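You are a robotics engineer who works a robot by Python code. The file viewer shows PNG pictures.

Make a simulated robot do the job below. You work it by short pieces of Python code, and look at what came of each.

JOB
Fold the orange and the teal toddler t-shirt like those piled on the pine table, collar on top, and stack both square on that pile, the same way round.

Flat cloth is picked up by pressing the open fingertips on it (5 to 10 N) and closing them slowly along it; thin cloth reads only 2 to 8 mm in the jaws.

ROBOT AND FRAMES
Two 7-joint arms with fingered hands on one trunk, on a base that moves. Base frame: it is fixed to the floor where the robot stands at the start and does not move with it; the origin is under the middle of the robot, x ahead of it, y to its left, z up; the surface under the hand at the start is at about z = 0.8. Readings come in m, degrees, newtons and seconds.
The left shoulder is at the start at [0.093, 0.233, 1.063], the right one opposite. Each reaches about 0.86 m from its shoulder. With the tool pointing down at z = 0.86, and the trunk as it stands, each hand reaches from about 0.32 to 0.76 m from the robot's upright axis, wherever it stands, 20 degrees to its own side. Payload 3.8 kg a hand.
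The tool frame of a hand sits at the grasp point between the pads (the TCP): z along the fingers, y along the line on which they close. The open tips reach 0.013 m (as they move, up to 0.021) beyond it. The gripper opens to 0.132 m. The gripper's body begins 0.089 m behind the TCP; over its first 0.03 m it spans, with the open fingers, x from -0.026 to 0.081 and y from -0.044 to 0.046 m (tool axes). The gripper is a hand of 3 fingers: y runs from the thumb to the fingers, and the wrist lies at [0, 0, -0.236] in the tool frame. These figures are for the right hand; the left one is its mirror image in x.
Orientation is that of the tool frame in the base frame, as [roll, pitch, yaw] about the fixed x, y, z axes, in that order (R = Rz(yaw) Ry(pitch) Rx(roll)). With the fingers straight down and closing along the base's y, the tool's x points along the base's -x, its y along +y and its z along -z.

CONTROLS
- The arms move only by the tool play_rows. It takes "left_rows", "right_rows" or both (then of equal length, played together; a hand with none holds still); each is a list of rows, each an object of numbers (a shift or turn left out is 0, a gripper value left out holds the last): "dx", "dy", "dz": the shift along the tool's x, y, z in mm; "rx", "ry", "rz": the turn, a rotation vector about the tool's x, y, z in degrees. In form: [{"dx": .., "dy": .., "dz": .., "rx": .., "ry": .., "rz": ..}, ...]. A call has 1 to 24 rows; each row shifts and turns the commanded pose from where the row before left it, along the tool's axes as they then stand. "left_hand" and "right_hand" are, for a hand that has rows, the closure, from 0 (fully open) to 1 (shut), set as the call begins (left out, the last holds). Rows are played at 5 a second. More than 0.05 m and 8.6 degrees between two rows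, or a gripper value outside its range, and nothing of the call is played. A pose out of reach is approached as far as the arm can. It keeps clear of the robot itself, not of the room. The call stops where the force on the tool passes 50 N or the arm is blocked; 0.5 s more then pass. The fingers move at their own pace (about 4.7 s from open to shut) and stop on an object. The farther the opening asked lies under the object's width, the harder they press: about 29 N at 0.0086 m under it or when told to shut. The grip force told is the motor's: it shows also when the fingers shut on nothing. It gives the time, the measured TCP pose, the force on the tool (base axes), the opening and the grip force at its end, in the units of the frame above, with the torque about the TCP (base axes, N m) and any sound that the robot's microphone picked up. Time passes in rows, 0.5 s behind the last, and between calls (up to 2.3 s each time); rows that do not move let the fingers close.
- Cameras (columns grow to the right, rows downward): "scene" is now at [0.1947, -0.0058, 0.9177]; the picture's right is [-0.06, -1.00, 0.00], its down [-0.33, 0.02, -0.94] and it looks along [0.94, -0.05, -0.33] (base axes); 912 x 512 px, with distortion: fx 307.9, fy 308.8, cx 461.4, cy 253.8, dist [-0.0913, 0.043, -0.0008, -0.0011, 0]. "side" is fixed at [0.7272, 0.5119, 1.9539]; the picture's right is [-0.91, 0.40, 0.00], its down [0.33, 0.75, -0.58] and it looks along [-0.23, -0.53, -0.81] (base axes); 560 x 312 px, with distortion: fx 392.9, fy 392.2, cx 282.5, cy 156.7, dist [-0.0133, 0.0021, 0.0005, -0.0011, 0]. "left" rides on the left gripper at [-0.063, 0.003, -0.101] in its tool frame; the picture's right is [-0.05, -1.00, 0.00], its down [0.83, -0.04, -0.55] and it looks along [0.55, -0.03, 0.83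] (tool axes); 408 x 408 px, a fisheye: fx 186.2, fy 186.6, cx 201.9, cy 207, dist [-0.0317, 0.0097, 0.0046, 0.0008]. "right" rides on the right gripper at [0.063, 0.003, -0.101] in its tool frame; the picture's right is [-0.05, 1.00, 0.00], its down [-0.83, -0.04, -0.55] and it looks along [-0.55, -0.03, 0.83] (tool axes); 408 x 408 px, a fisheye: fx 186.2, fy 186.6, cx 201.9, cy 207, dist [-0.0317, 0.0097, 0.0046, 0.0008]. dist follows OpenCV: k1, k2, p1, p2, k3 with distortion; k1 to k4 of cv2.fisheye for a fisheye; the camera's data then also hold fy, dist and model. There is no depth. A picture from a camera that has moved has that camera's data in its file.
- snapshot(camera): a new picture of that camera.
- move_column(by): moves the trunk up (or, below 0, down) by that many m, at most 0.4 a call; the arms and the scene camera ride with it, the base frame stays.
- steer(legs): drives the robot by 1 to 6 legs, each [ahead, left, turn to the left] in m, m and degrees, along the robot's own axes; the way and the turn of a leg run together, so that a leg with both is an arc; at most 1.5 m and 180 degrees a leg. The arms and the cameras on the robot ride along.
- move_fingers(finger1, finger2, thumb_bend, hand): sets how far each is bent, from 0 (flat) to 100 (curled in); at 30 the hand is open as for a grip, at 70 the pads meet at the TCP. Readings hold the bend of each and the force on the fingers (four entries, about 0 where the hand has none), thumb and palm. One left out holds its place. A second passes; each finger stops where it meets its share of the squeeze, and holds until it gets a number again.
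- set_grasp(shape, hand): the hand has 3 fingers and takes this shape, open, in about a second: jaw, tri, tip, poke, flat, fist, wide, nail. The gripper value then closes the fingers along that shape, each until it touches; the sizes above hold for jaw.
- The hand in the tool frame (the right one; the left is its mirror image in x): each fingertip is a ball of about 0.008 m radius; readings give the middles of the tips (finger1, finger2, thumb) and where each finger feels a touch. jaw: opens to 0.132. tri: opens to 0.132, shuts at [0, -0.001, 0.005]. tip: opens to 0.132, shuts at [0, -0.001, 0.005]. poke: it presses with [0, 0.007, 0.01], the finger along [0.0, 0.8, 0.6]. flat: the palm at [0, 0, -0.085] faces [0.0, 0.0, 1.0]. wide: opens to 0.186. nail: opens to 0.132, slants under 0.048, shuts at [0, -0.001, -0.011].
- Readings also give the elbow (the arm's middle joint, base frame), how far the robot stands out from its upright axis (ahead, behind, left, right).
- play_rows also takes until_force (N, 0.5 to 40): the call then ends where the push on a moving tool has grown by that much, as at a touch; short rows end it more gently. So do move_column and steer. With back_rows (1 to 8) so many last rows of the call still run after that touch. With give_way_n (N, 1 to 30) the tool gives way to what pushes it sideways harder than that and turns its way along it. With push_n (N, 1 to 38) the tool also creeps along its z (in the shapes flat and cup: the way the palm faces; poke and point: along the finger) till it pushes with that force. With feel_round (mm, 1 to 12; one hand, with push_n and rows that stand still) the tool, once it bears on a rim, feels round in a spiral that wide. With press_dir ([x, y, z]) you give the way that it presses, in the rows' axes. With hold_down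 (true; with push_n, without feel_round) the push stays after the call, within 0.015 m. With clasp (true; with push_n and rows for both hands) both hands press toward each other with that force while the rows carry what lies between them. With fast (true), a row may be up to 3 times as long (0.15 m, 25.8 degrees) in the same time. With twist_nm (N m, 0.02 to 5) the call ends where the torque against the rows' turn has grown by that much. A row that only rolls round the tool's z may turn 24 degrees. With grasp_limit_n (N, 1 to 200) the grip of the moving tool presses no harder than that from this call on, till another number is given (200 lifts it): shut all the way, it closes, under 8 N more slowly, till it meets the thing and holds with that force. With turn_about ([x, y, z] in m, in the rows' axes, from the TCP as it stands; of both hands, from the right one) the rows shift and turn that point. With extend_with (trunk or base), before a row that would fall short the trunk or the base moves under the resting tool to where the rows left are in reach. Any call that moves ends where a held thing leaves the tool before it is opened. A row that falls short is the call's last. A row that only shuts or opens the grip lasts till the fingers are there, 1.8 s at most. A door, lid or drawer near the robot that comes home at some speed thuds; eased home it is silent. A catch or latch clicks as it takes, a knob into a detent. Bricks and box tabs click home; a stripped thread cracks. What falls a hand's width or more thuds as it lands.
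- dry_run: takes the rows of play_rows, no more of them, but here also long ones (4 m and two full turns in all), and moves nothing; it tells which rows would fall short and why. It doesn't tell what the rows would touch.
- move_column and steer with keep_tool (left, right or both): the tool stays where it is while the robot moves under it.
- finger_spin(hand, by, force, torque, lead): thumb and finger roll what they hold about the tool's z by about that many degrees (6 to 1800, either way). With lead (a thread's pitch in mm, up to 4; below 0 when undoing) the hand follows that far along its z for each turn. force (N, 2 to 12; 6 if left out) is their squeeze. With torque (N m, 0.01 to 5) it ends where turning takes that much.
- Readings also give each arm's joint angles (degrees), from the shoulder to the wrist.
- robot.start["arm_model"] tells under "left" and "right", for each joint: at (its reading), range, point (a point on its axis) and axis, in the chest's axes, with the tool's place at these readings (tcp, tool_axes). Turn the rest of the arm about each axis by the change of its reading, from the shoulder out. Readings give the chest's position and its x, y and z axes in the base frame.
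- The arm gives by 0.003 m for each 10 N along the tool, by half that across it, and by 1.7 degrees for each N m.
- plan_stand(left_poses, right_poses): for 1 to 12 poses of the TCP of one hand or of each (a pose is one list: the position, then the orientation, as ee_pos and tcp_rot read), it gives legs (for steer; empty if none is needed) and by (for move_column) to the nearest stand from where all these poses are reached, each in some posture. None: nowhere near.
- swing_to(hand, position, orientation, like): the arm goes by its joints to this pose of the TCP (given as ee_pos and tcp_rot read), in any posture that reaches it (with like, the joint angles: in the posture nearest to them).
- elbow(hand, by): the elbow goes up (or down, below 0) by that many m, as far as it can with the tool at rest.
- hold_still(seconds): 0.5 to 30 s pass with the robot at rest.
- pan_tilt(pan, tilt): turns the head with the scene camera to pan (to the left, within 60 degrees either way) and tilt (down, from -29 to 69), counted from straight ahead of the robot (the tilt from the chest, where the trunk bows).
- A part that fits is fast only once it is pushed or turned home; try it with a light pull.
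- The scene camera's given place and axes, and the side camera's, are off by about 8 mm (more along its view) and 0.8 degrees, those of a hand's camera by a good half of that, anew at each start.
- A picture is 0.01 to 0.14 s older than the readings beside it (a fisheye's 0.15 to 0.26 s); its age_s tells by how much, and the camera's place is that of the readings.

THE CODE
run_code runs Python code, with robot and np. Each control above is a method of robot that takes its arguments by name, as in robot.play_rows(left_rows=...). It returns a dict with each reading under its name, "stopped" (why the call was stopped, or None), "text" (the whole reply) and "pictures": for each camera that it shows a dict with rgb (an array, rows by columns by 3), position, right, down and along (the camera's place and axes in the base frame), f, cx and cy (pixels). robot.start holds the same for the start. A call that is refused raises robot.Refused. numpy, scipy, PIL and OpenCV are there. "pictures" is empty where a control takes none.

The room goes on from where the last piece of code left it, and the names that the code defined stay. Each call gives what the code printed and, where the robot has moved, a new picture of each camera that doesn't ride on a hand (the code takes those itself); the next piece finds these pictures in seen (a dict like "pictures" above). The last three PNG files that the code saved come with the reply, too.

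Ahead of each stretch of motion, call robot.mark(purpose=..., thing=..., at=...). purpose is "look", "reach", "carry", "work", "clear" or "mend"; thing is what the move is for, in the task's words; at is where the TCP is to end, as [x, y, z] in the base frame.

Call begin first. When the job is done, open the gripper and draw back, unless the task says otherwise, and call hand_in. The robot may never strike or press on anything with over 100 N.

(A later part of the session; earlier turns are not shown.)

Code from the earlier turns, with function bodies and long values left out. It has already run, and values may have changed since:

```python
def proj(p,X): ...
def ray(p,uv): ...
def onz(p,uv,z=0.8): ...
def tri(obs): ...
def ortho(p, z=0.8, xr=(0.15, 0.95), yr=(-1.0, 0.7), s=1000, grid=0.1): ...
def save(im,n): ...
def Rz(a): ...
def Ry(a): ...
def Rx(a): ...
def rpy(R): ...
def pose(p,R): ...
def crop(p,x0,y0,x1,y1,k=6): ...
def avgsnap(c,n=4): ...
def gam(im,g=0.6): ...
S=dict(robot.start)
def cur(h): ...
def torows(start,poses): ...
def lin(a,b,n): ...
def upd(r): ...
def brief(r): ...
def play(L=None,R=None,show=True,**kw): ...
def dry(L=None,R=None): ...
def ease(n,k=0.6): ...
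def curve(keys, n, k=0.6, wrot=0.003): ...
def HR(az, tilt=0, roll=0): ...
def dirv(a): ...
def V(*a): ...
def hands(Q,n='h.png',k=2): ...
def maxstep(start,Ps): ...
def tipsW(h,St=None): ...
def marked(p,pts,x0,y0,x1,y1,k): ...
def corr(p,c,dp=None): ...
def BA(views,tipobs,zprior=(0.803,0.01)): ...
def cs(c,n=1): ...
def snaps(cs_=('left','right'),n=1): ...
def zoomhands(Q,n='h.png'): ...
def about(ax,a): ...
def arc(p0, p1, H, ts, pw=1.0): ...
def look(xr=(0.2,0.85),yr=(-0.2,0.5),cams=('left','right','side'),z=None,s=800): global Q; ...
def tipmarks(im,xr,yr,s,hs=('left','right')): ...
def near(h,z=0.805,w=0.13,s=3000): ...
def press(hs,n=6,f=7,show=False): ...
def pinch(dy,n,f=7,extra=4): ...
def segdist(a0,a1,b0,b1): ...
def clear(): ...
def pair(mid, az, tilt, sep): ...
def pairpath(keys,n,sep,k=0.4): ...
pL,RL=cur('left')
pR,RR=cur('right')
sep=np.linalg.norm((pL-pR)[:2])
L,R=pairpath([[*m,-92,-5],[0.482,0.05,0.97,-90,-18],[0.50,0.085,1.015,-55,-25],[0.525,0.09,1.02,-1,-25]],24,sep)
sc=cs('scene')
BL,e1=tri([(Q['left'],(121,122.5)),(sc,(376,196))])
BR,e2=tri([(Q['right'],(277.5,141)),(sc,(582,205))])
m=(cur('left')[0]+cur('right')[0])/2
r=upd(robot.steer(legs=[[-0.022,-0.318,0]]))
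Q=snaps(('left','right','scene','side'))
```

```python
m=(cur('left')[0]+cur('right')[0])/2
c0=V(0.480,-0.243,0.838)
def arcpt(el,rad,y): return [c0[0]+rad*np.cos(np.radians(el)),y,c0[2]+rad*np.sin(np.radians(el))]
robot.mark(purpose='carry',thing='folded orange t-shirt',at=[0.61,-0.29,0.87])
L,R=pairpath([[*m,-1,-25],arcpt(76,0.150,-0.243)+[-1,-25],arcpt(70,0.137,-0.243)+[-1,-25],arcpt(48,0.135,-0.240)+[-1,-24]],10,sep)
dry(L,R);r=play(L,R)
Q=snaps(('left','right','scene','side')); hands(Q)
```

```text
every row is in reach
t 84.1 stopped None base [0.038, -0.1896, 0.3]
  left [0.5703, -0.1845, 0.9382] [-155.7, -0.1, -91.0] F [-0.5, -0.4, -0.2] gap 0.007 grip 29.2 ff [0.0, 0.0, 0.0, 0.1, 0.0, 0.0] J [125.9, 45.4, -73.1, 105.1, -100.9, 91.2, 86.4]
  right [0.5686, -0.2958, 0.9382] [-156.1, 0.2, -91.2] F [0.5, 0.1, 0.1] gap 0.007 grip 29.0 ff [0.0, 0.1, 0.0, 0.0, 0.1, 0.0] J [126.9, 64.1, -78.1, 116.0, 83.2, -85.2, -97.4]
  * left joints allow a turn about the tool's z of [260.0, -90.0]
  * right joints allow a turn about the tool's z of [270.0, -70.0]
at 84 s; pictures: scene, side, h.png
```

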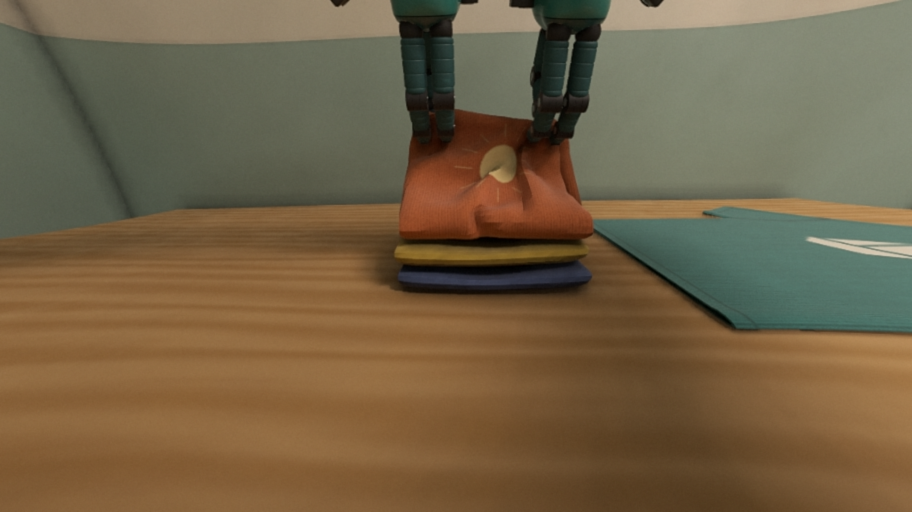

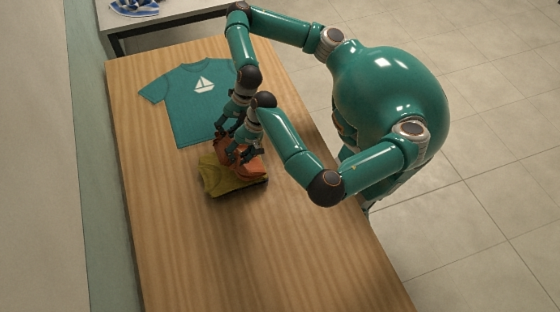

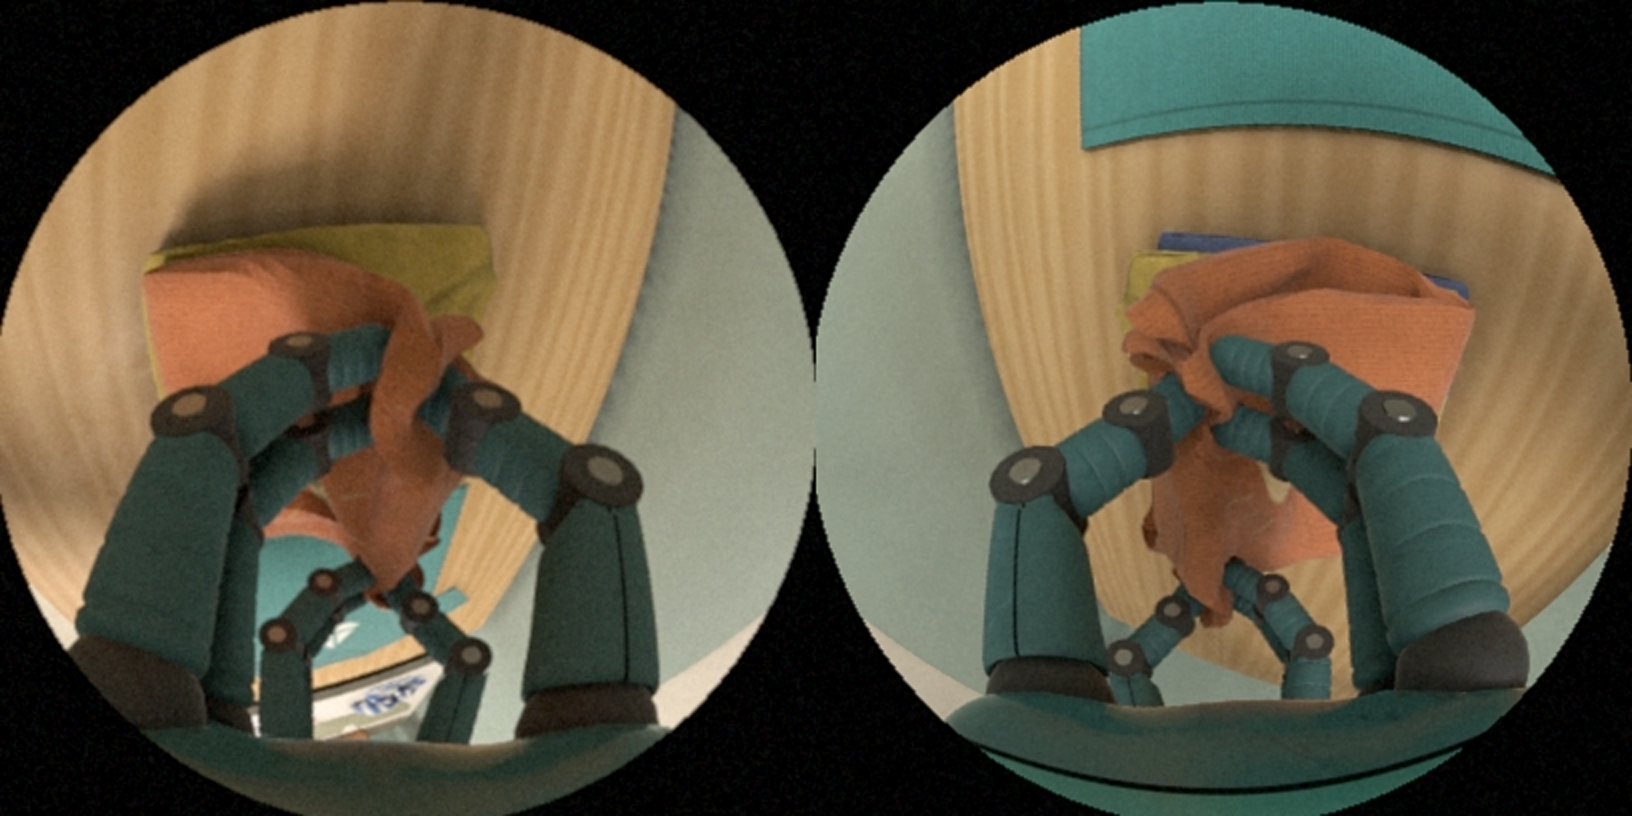

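```python
print(tri([(Q['left'],(72,136.5)),(Q['scene'],(400,233))]),tri([(Q['right'],(329,154.5)),(Q['scene'],(593,228))]))
m=(cur('left')[0]+cur('right')[0])/2
L,R=pairpath([[*m,-1,-24],arcpt(30,0.133,-0.234)+[-1,-22],[0.608,-0.229,0.872,-1,-18]],7,sep)
dry(L,R);r=play(L,R)
look(xr=(0.42,0.76),yr=(-0.4,-0.08),s=1700,z=0.85)
```

```text
(array([ 0.48744061, -0.15268316,  0.85601367]), [0.0009666351293659888, 0.0009666351293659851]) (array([ 0.47870567, -0.31520456,  0.85821798]), [0.0007790013416409885, 0.0007790013416410655])
every row is in reach
t 86.1 stopped None base [0.038, -0.1896, 0.3]
  left [0.6081, -0.1735, 0.8731] [-162.0, 0.0, -91.0] F [-0.3, -0.6, 1.3] gap 0.0067 grip 28.9 ff [0.0, 0.0, 0.0, 0.0, 0.0, 0.1] J [119.9, 43.4, -76.6, 94.5, -100.9, 85.3, 77.1]
  right [0.6069, -0.2829, 0.8732] [-161.5, -0.1, -91.1] F [0.2, -0.3, 2.4] gap 0.007 grip 28.8 ff [0.0, 0.0, 0.0, 0.0, 0.0, 0.1] J [120.4, 57.1, -80.8, 103.7, 81.2, -80.9, -104.0]
  * left joints allow a turn about the tool's z of [250.0, -110.0]
  * right joints allow a turn about the tool's z of [280.0, -60.0]
at 86 s; pictures: scene, side, h.png, o.png
```

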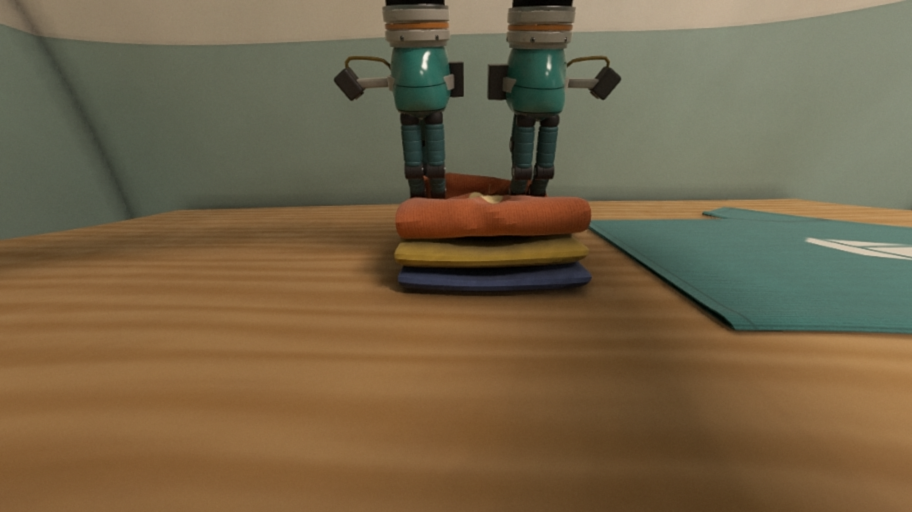

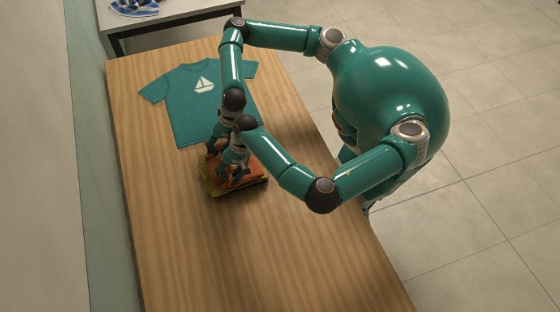

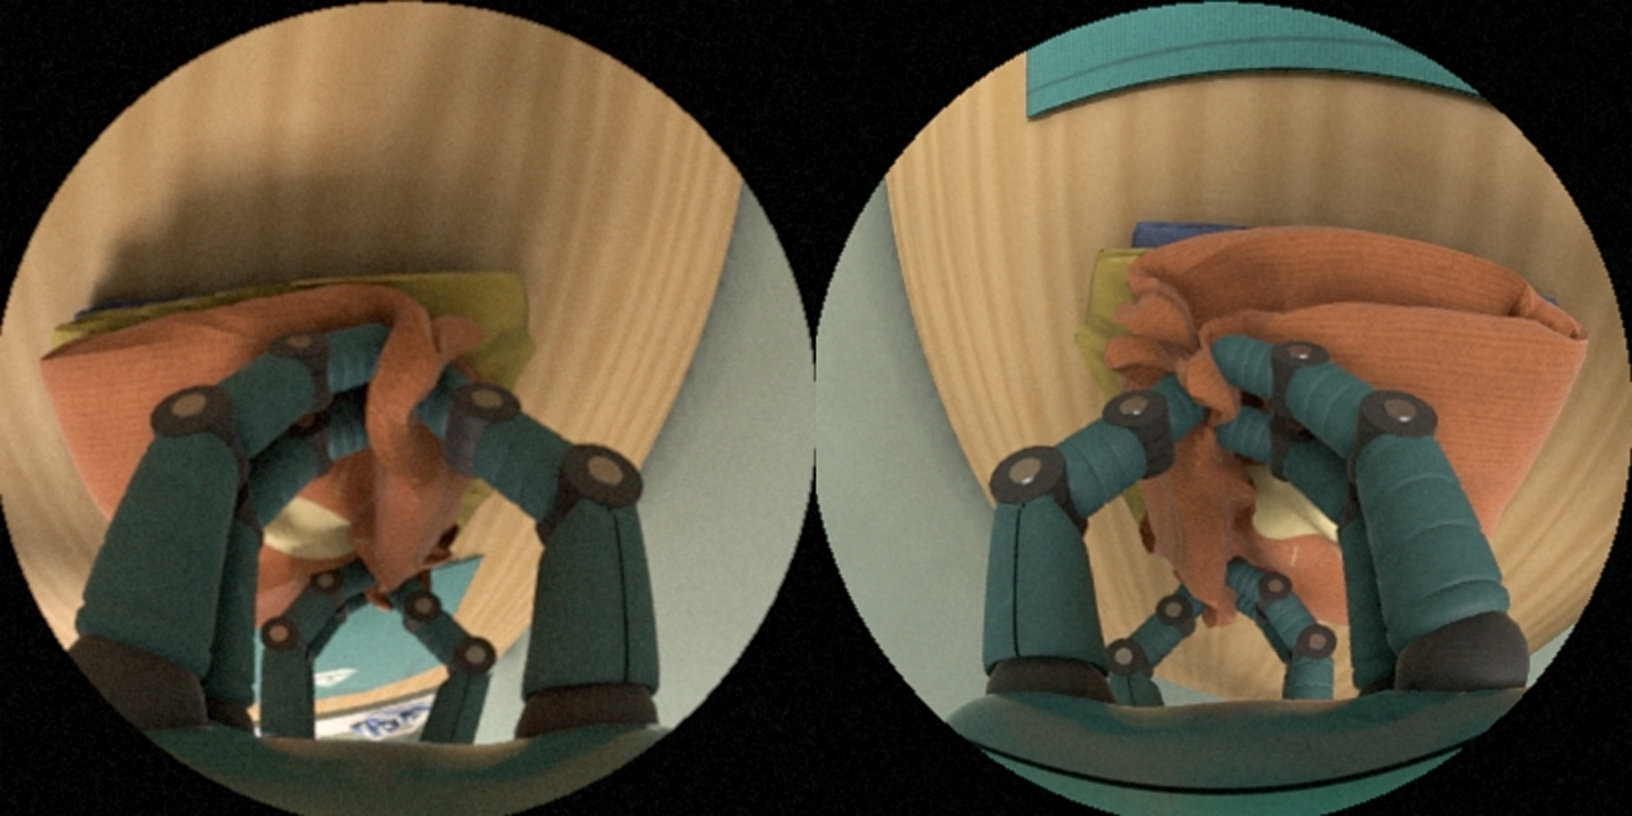

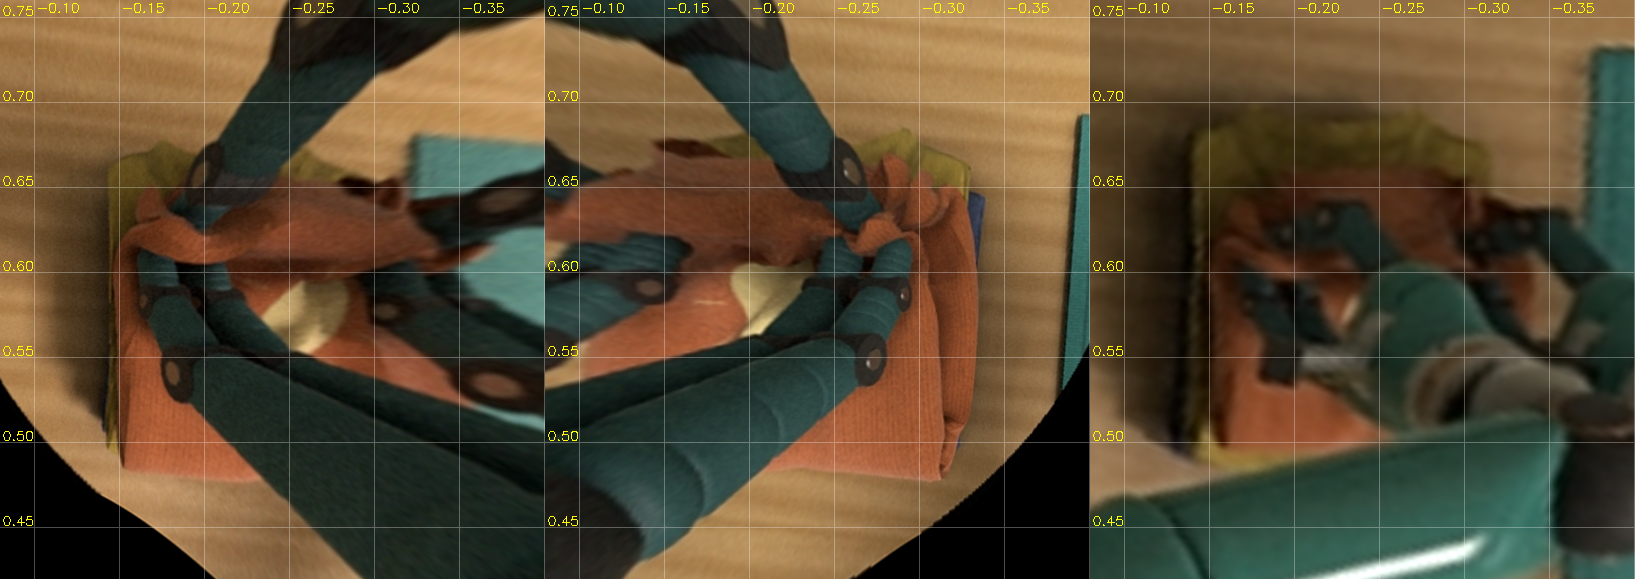

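```python
m=(cur('left')[0]+cur('right')[0])/2
robot.mark(purpose='clear',thing='folded orange t-shirt',at=[0.637,-0.284,0.868])
L,R=pairpath([[*m,-1,-18],[0.620,-0.229,0.869,-1,-3],[0.637,-0.229,0.868,-1,5]],10,sep,0.1)
dry(L,R);r=play(L,R,left_hand=0.56,right_hand=0.56)
look(xr=(0.42,0.76),yr=(-0.4,-0.08),s=1700,z=0.85)
```

```text
every row is in reach
t 89.1 stopped None base [0.038, -0.1896, 0.3]
  left [0.6384, -0.1739, 0.8668] [174.7, 0.1, -91.1] F [-0.1, -0.3, 0.1] gap 0.0583 grip 0.0 ff [0.0, 0.0, 0.0, 0.0, 0.1, 0.0] J [120.6, 29.8, -74.1, 54.3, -83.6, 96.9, 50.1]
  right [0.6362, -0.2852, 0.8672] [174.6, 0.2, -90.5] F [-0.7, -0.1, 0.3] gap 0.0284 grip 0.4 ff [0.0, 0.0, 0.1, 0.0, 0.0, 0.1] J [119.3, 44.3, -78.1, 67.1, 100.8, -94.1, -130.1]
  * left joints allow a turn about the tool's z of [220.0, -120.0]
  * right joints allow a turn about the tool's z of [310.0, -40.0]
at 89 s; pictures: scene, side, h.png, o.png
```

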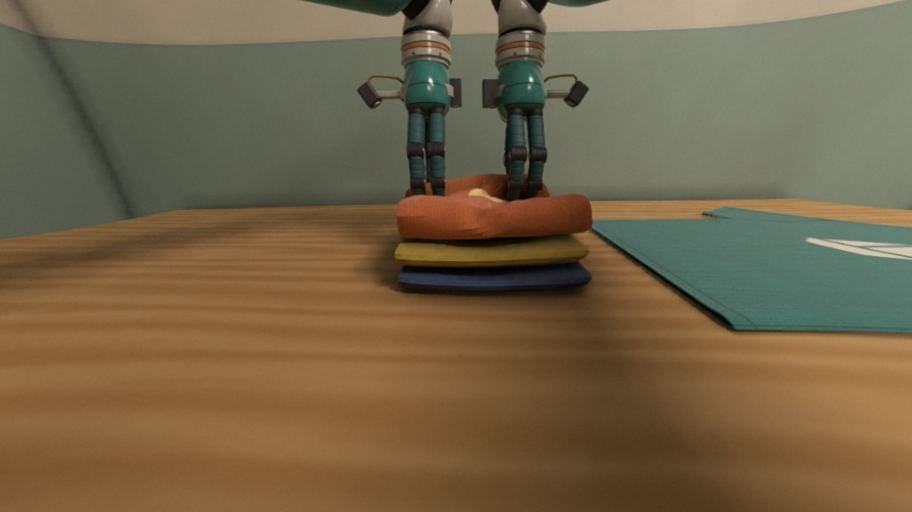

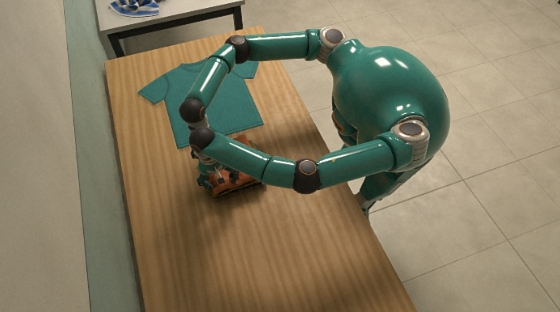

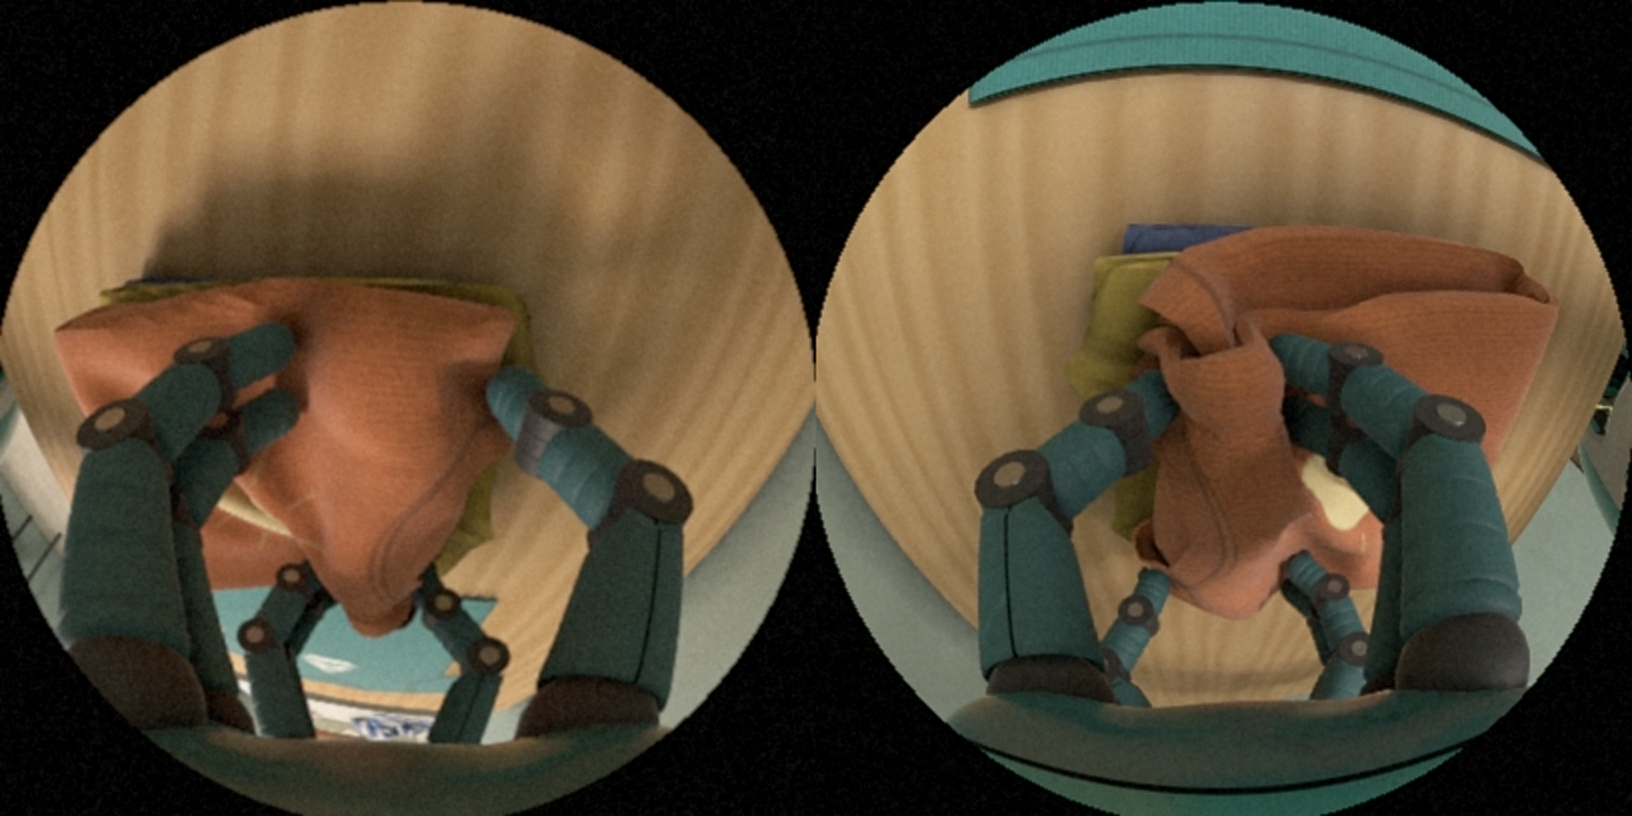

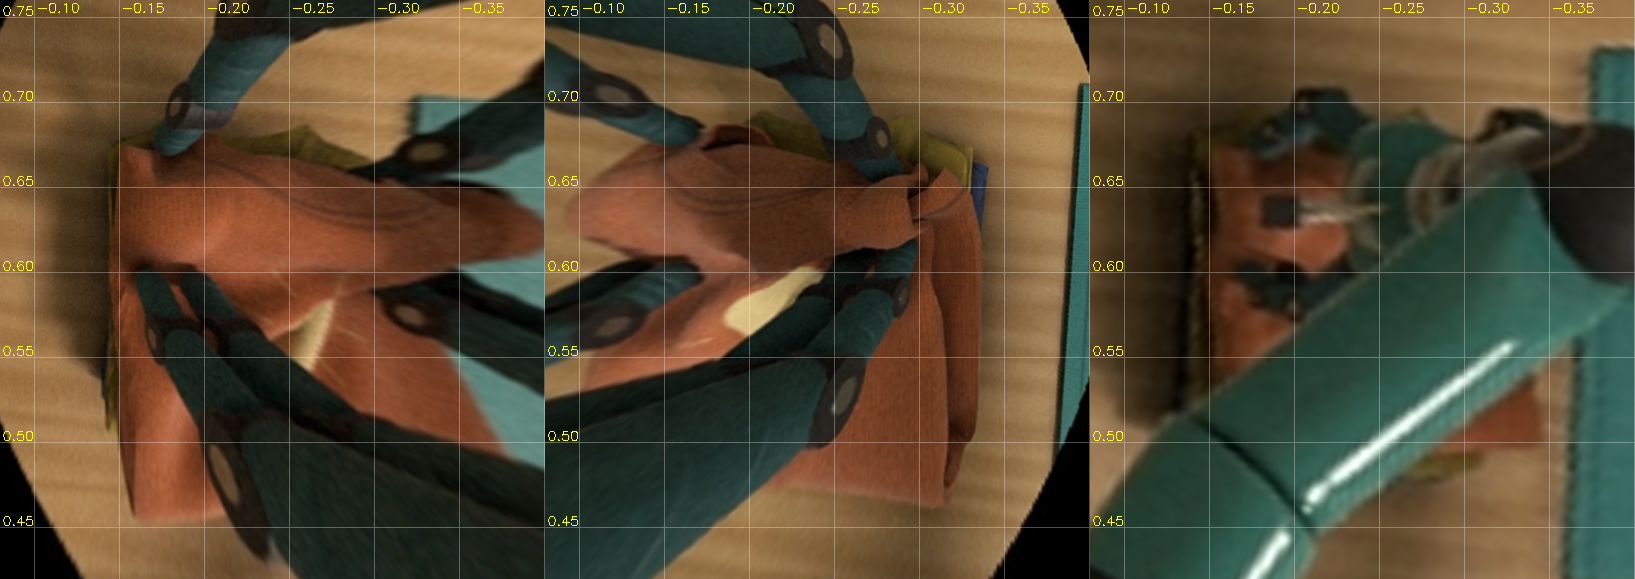

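```python
Q=snaps(('left','right','scene'),3)
save(np.hstack([gam(crop(Q['left'],130,130,280,330,5),0.7),gam(crop(Q['right'],110,100,290,300,5),0.7)]),'a.png')
print(S['right_fingertips'],S['right_bend'],S['left_bend'],tipsW('right'))
print(r['text'][-900:])
```

```text
[[0.0116, 0.0186, 0.005], [-0.0123, 0.0223, 0.0045], [0.0001, -0.0234, 0.0044]] [64.0, 61.0, 61.0] [52.0, 52.0, 52.0] [[ 0.6171116  -0.29662252  0.86393213]
 [ 0.61368375 -0.2726948   0.86486154]
 [ 0.65908053 -0.2854767   0.86061708]]
os: [0.6362, -0.2852, 0.8672]
right_tcp_rot: [174.6, 0.2, -90.5]
right_ft_force: [-0.7, -0.1, 0.3]
right_wrist_torque: [0.04, 0.01, 0.0]
right_finger_gap: 0.0284
right_grasp_force: 0.4
right_shape: jaw
right_bend: [64.0, 61.0, 61.0]
right_finger forces: [0.0, 0.0, 0.1, 0.0, 0.0, 0.1]
right_fingertips: [[0.0116, 0.0186, 0.005], [-0.0123, 0.0223, 0.0045], [0.0001, -0.0234, 0.0044]]
right_joint angles: [119.3, 44.3, -78.1, 67.1, 100.8, -94.1, -130.1]
right_elbow: [0.4423, -0.492, 1.095]
left joints allow a turn about the tool's z of: [220.0, -120.0]
right joints allow a turn about the tool's z of: [310.0, -40.0]
trunk travel left (down, up): [-0.354, 0.128]
robot x, y, heading: [0.038, -0.1896, 0.3]
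stands out: [0.68, 0.28, 0.31, 0.38]
chest position: [0.0801, -0.1881, 1.0529]
chest axes: [[0.8768, 0.0015, -0.4808], [-0.0018, 1.0, 0.0], [0.4808, 0.0009, 0.8768]]
head pan, tilt: [-3.2, 19.3]
at 92 s; pictures: a.png
```

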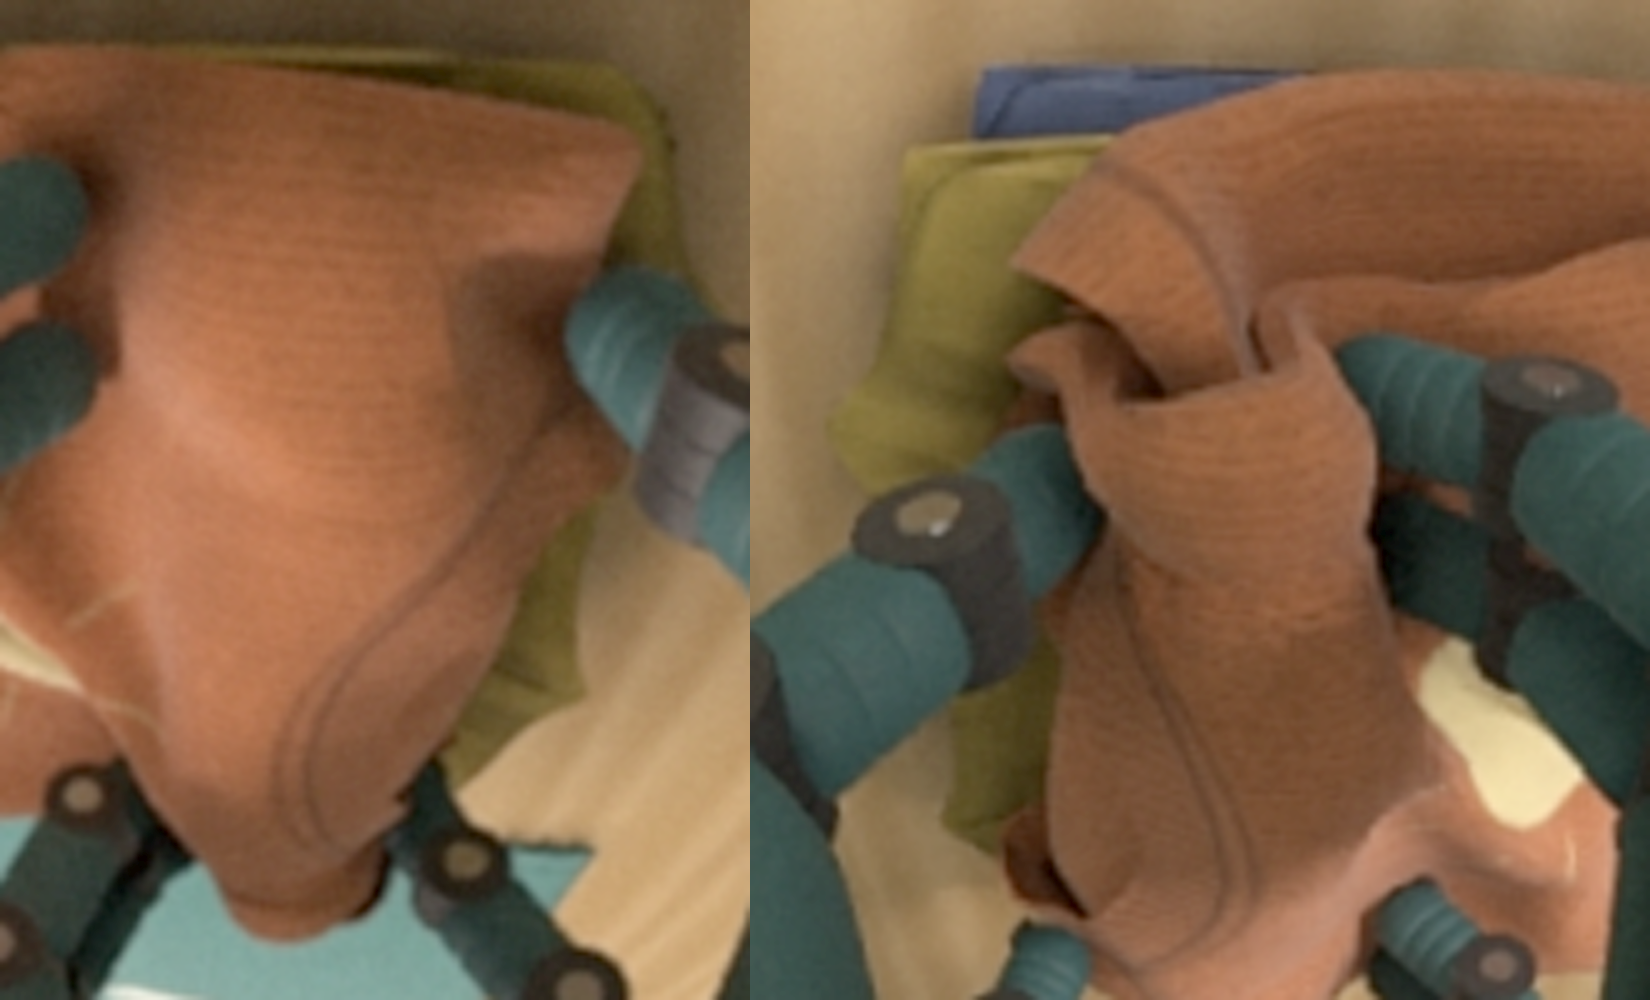

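```python
pR,RR=cur('right')
R=lin((pR,RR),(pR+V(0.010,0,-0.002),HR(-1,6)),7)
r=play(None,R,right_hand=0.5)
Q=snaps(('left','right','scene'))
hands(Q)
```

```text
t 95.1 stopped None base [0.038, -0.1896, 0.3]
  left [0.6385, -0.1738, 0.8667] [174.7, 0.1, -91.0] F [0.1, -0.3, 0.0] gap 0.0583 grip 0.1 ff [0.0, 0.0, 0.0, 0.1, 0.0, 0.0] J [120.6, 29.8, -74.1, 54.3, -83.6, 96.9, 50.1]
  right [0.6465, -0.2851, 0.8653] [174.0, -0.3, -91.1] F [-0.2, -0.3, 0.1] gap 0.0661 grip 0.1 ff [0.0, 0.0, 0.0, 0.1, 0.1, 0.0] J [120.1, 42.1, -79.5, 61.9, 101.4, -94.6, -132.5]
  * right joints allow a turn about the tool's z of [310.0, -40.0]
at 95 s; pictures: scene, side, h.png
```

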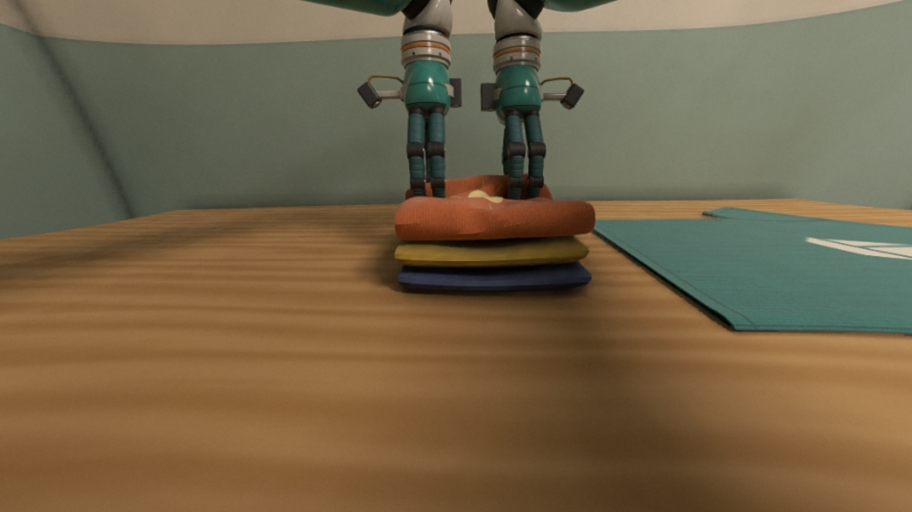

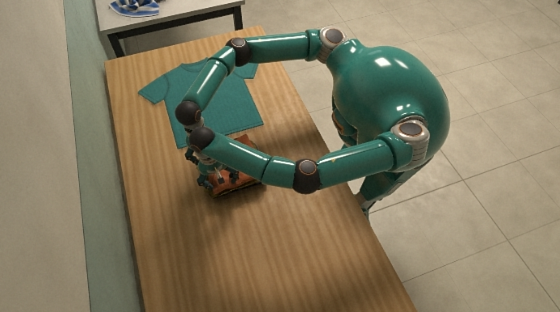

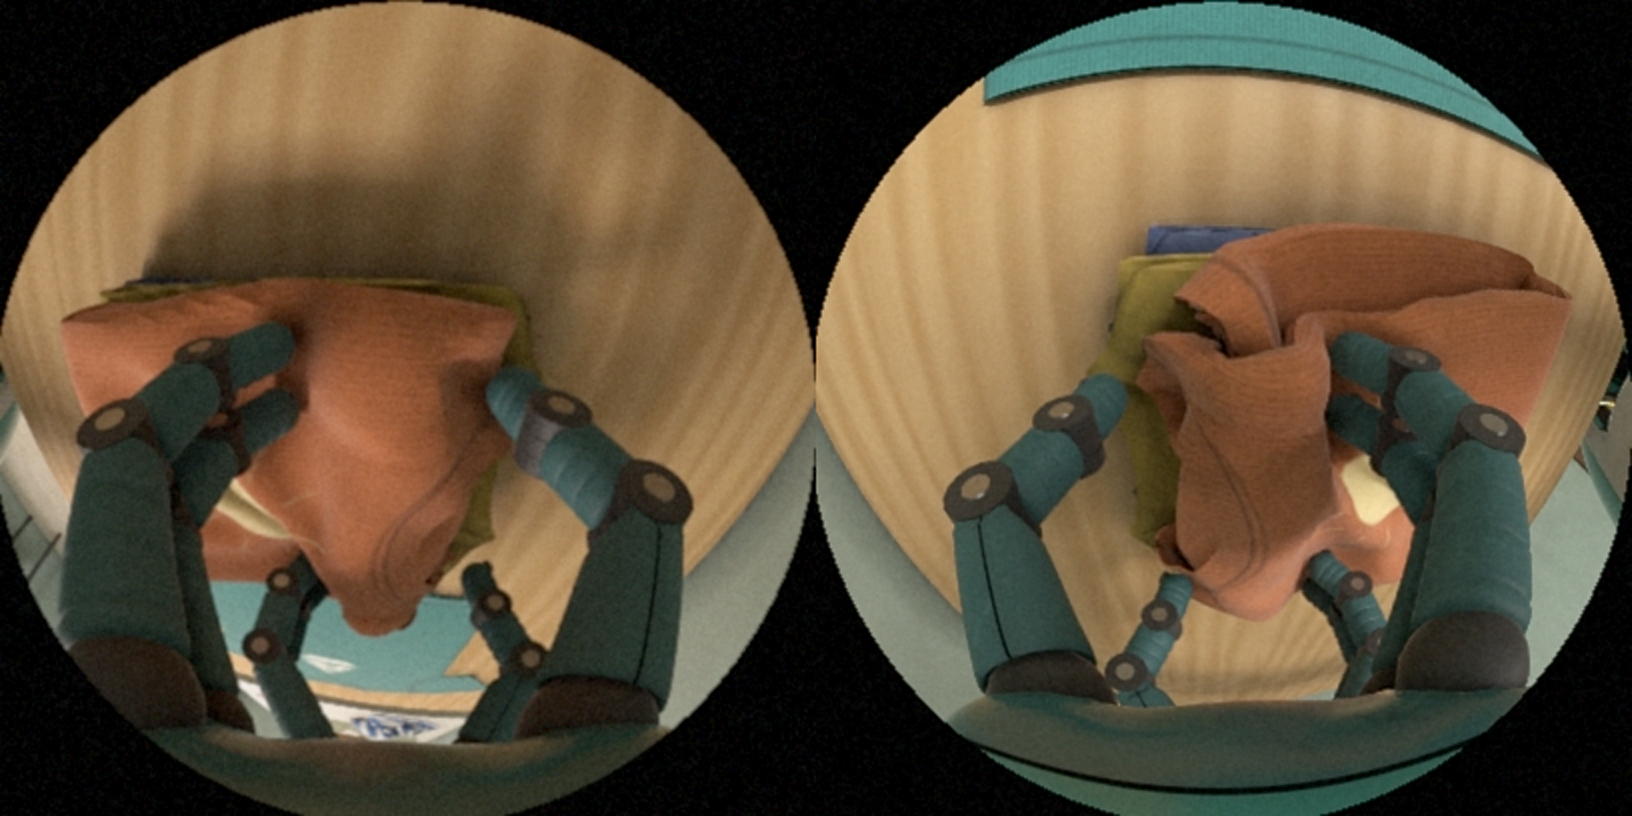

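```python
pL,RL=cur('left');pR,RR=cur('right')
robot.mark(purpose='clear',thing='folded orange t-shirt',at=[0.645,-0.29,0.915])
L=curve([(pL,RL),(pL+V(-0.002,0.002,0.04),HR(-1,0)),(pL+V(-0.015,0.025,0.07),HR(-1,-8))],6)
R=curve([(pR,RR),(pR+V(0.002,-0.002,0.05),HR(-1,-6))],6)
r=play(L,R)
look(xr=(0.42,0.76),yr=(-0.4,-0.08),s=1700,z=0.855)
```

```text
t 97.3 stopped None base [0.038, -0.1896, 0.3]
  left [0.6231, -0.1485, 0.9362] [-172.0, 0.1, -91.1] F [-0.2, -0.1, -0.4] gap 0.058 grip 0.1 ff [0.0, 0.0, 0.0, 0.1, 0.1, 0.0] J [124.1, 43.4, -72.3, 79.9, -87.9, 94.2, 62.9]
  right [0.6485, -0.2872, 0.9146] [-174.0, 0.0, -91.1] F [0.1, 0.1, -0.1] gap 0.0661 grip 0.0 ff [0.0, 0.0, 0.1, 0.0, 0.0, 0.0] J [123.9, 49.7, -78.9, 77.2, 96.1, -89.7, -123.8]
  * left joints allow a turn about the tool's z of [230.0, -110.0]
  * right joints allow a turn about the tool's z of [300.0, -40.0]
at 97 s; pictures: scene, side, h.png, o.png
```

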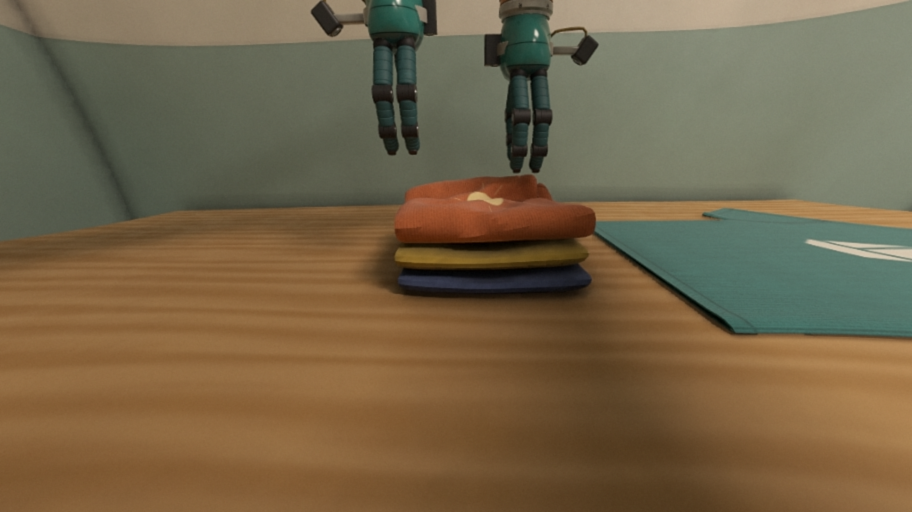

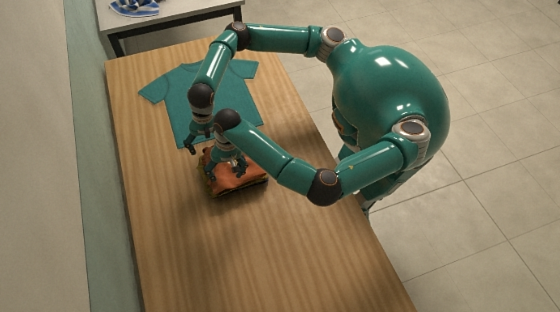

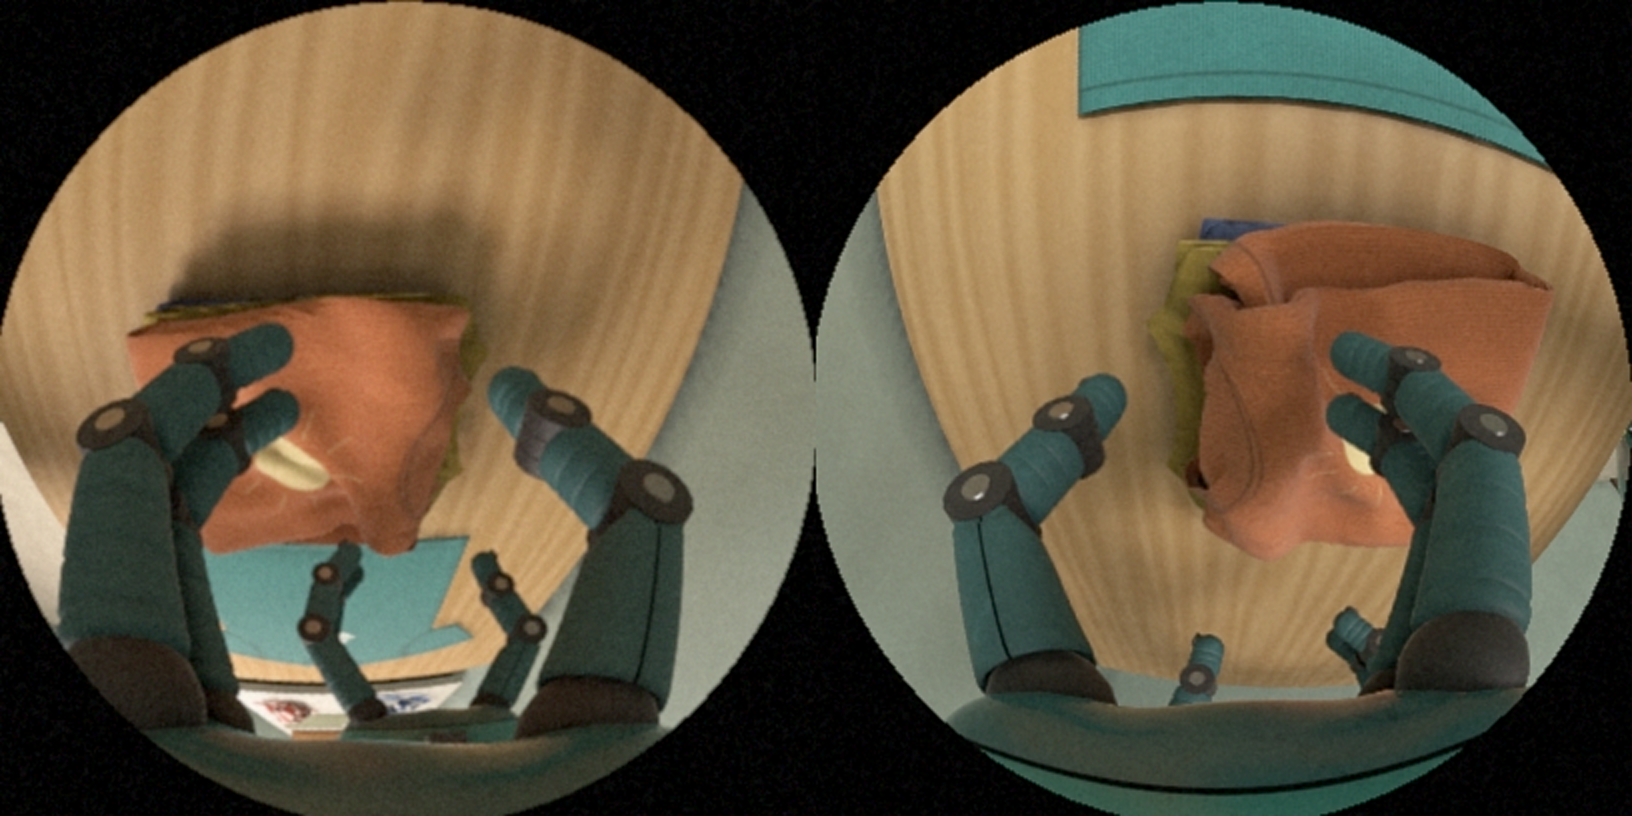

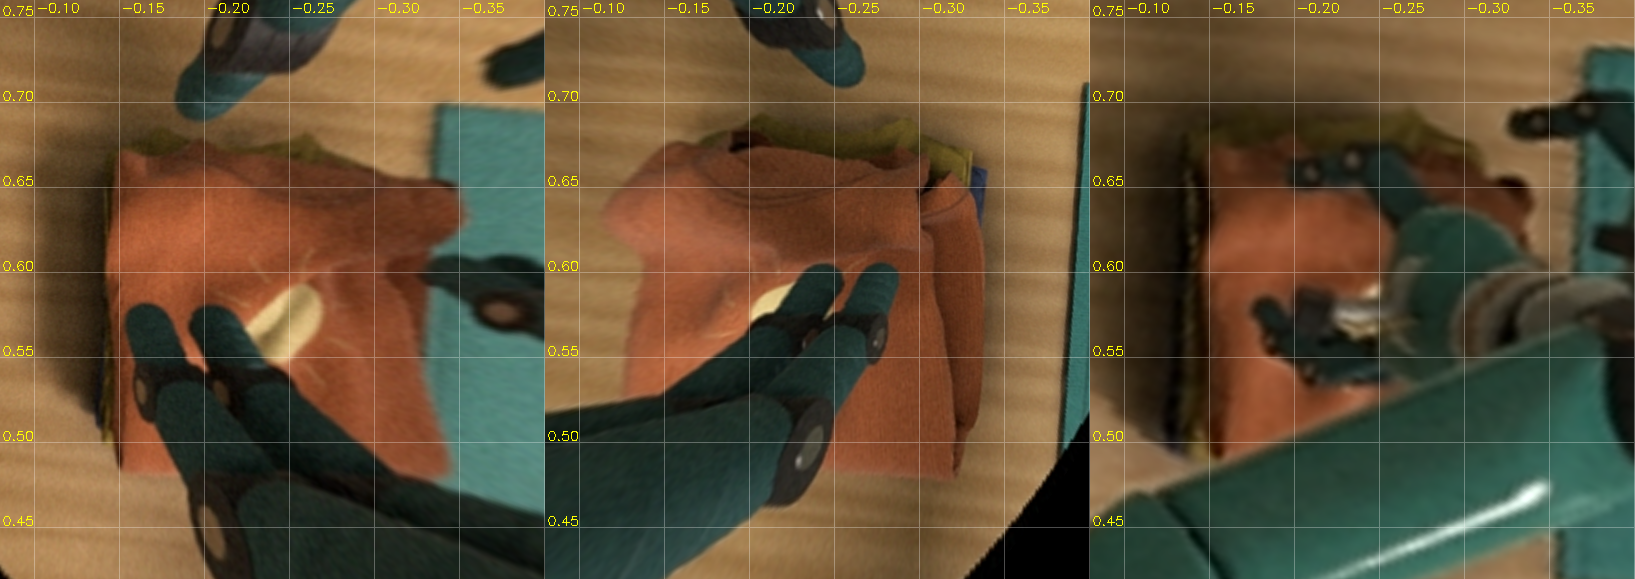

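```python
Qa=Q
Qa=snaps(('left','right','scene','side'),3)
def zz(p,x0,y0,x1,y1,k,pts=np.zeros((0,3))): return marked(p,np.array(pts).reshape(-1,3) if len(pts) else np.array([[0,0,5.]]),x0,y0,x1,y1,k)
save(np.hstack([zz(Qa['left'],150,135,260,290,7),zz(Qa['right'],155,100,285,255,7)]),'a.png')
save(zz(Qa['scene'],380,160,620,300,6),'b.png')
```

```text
at 97 s; pictures: a.png, b.png
```

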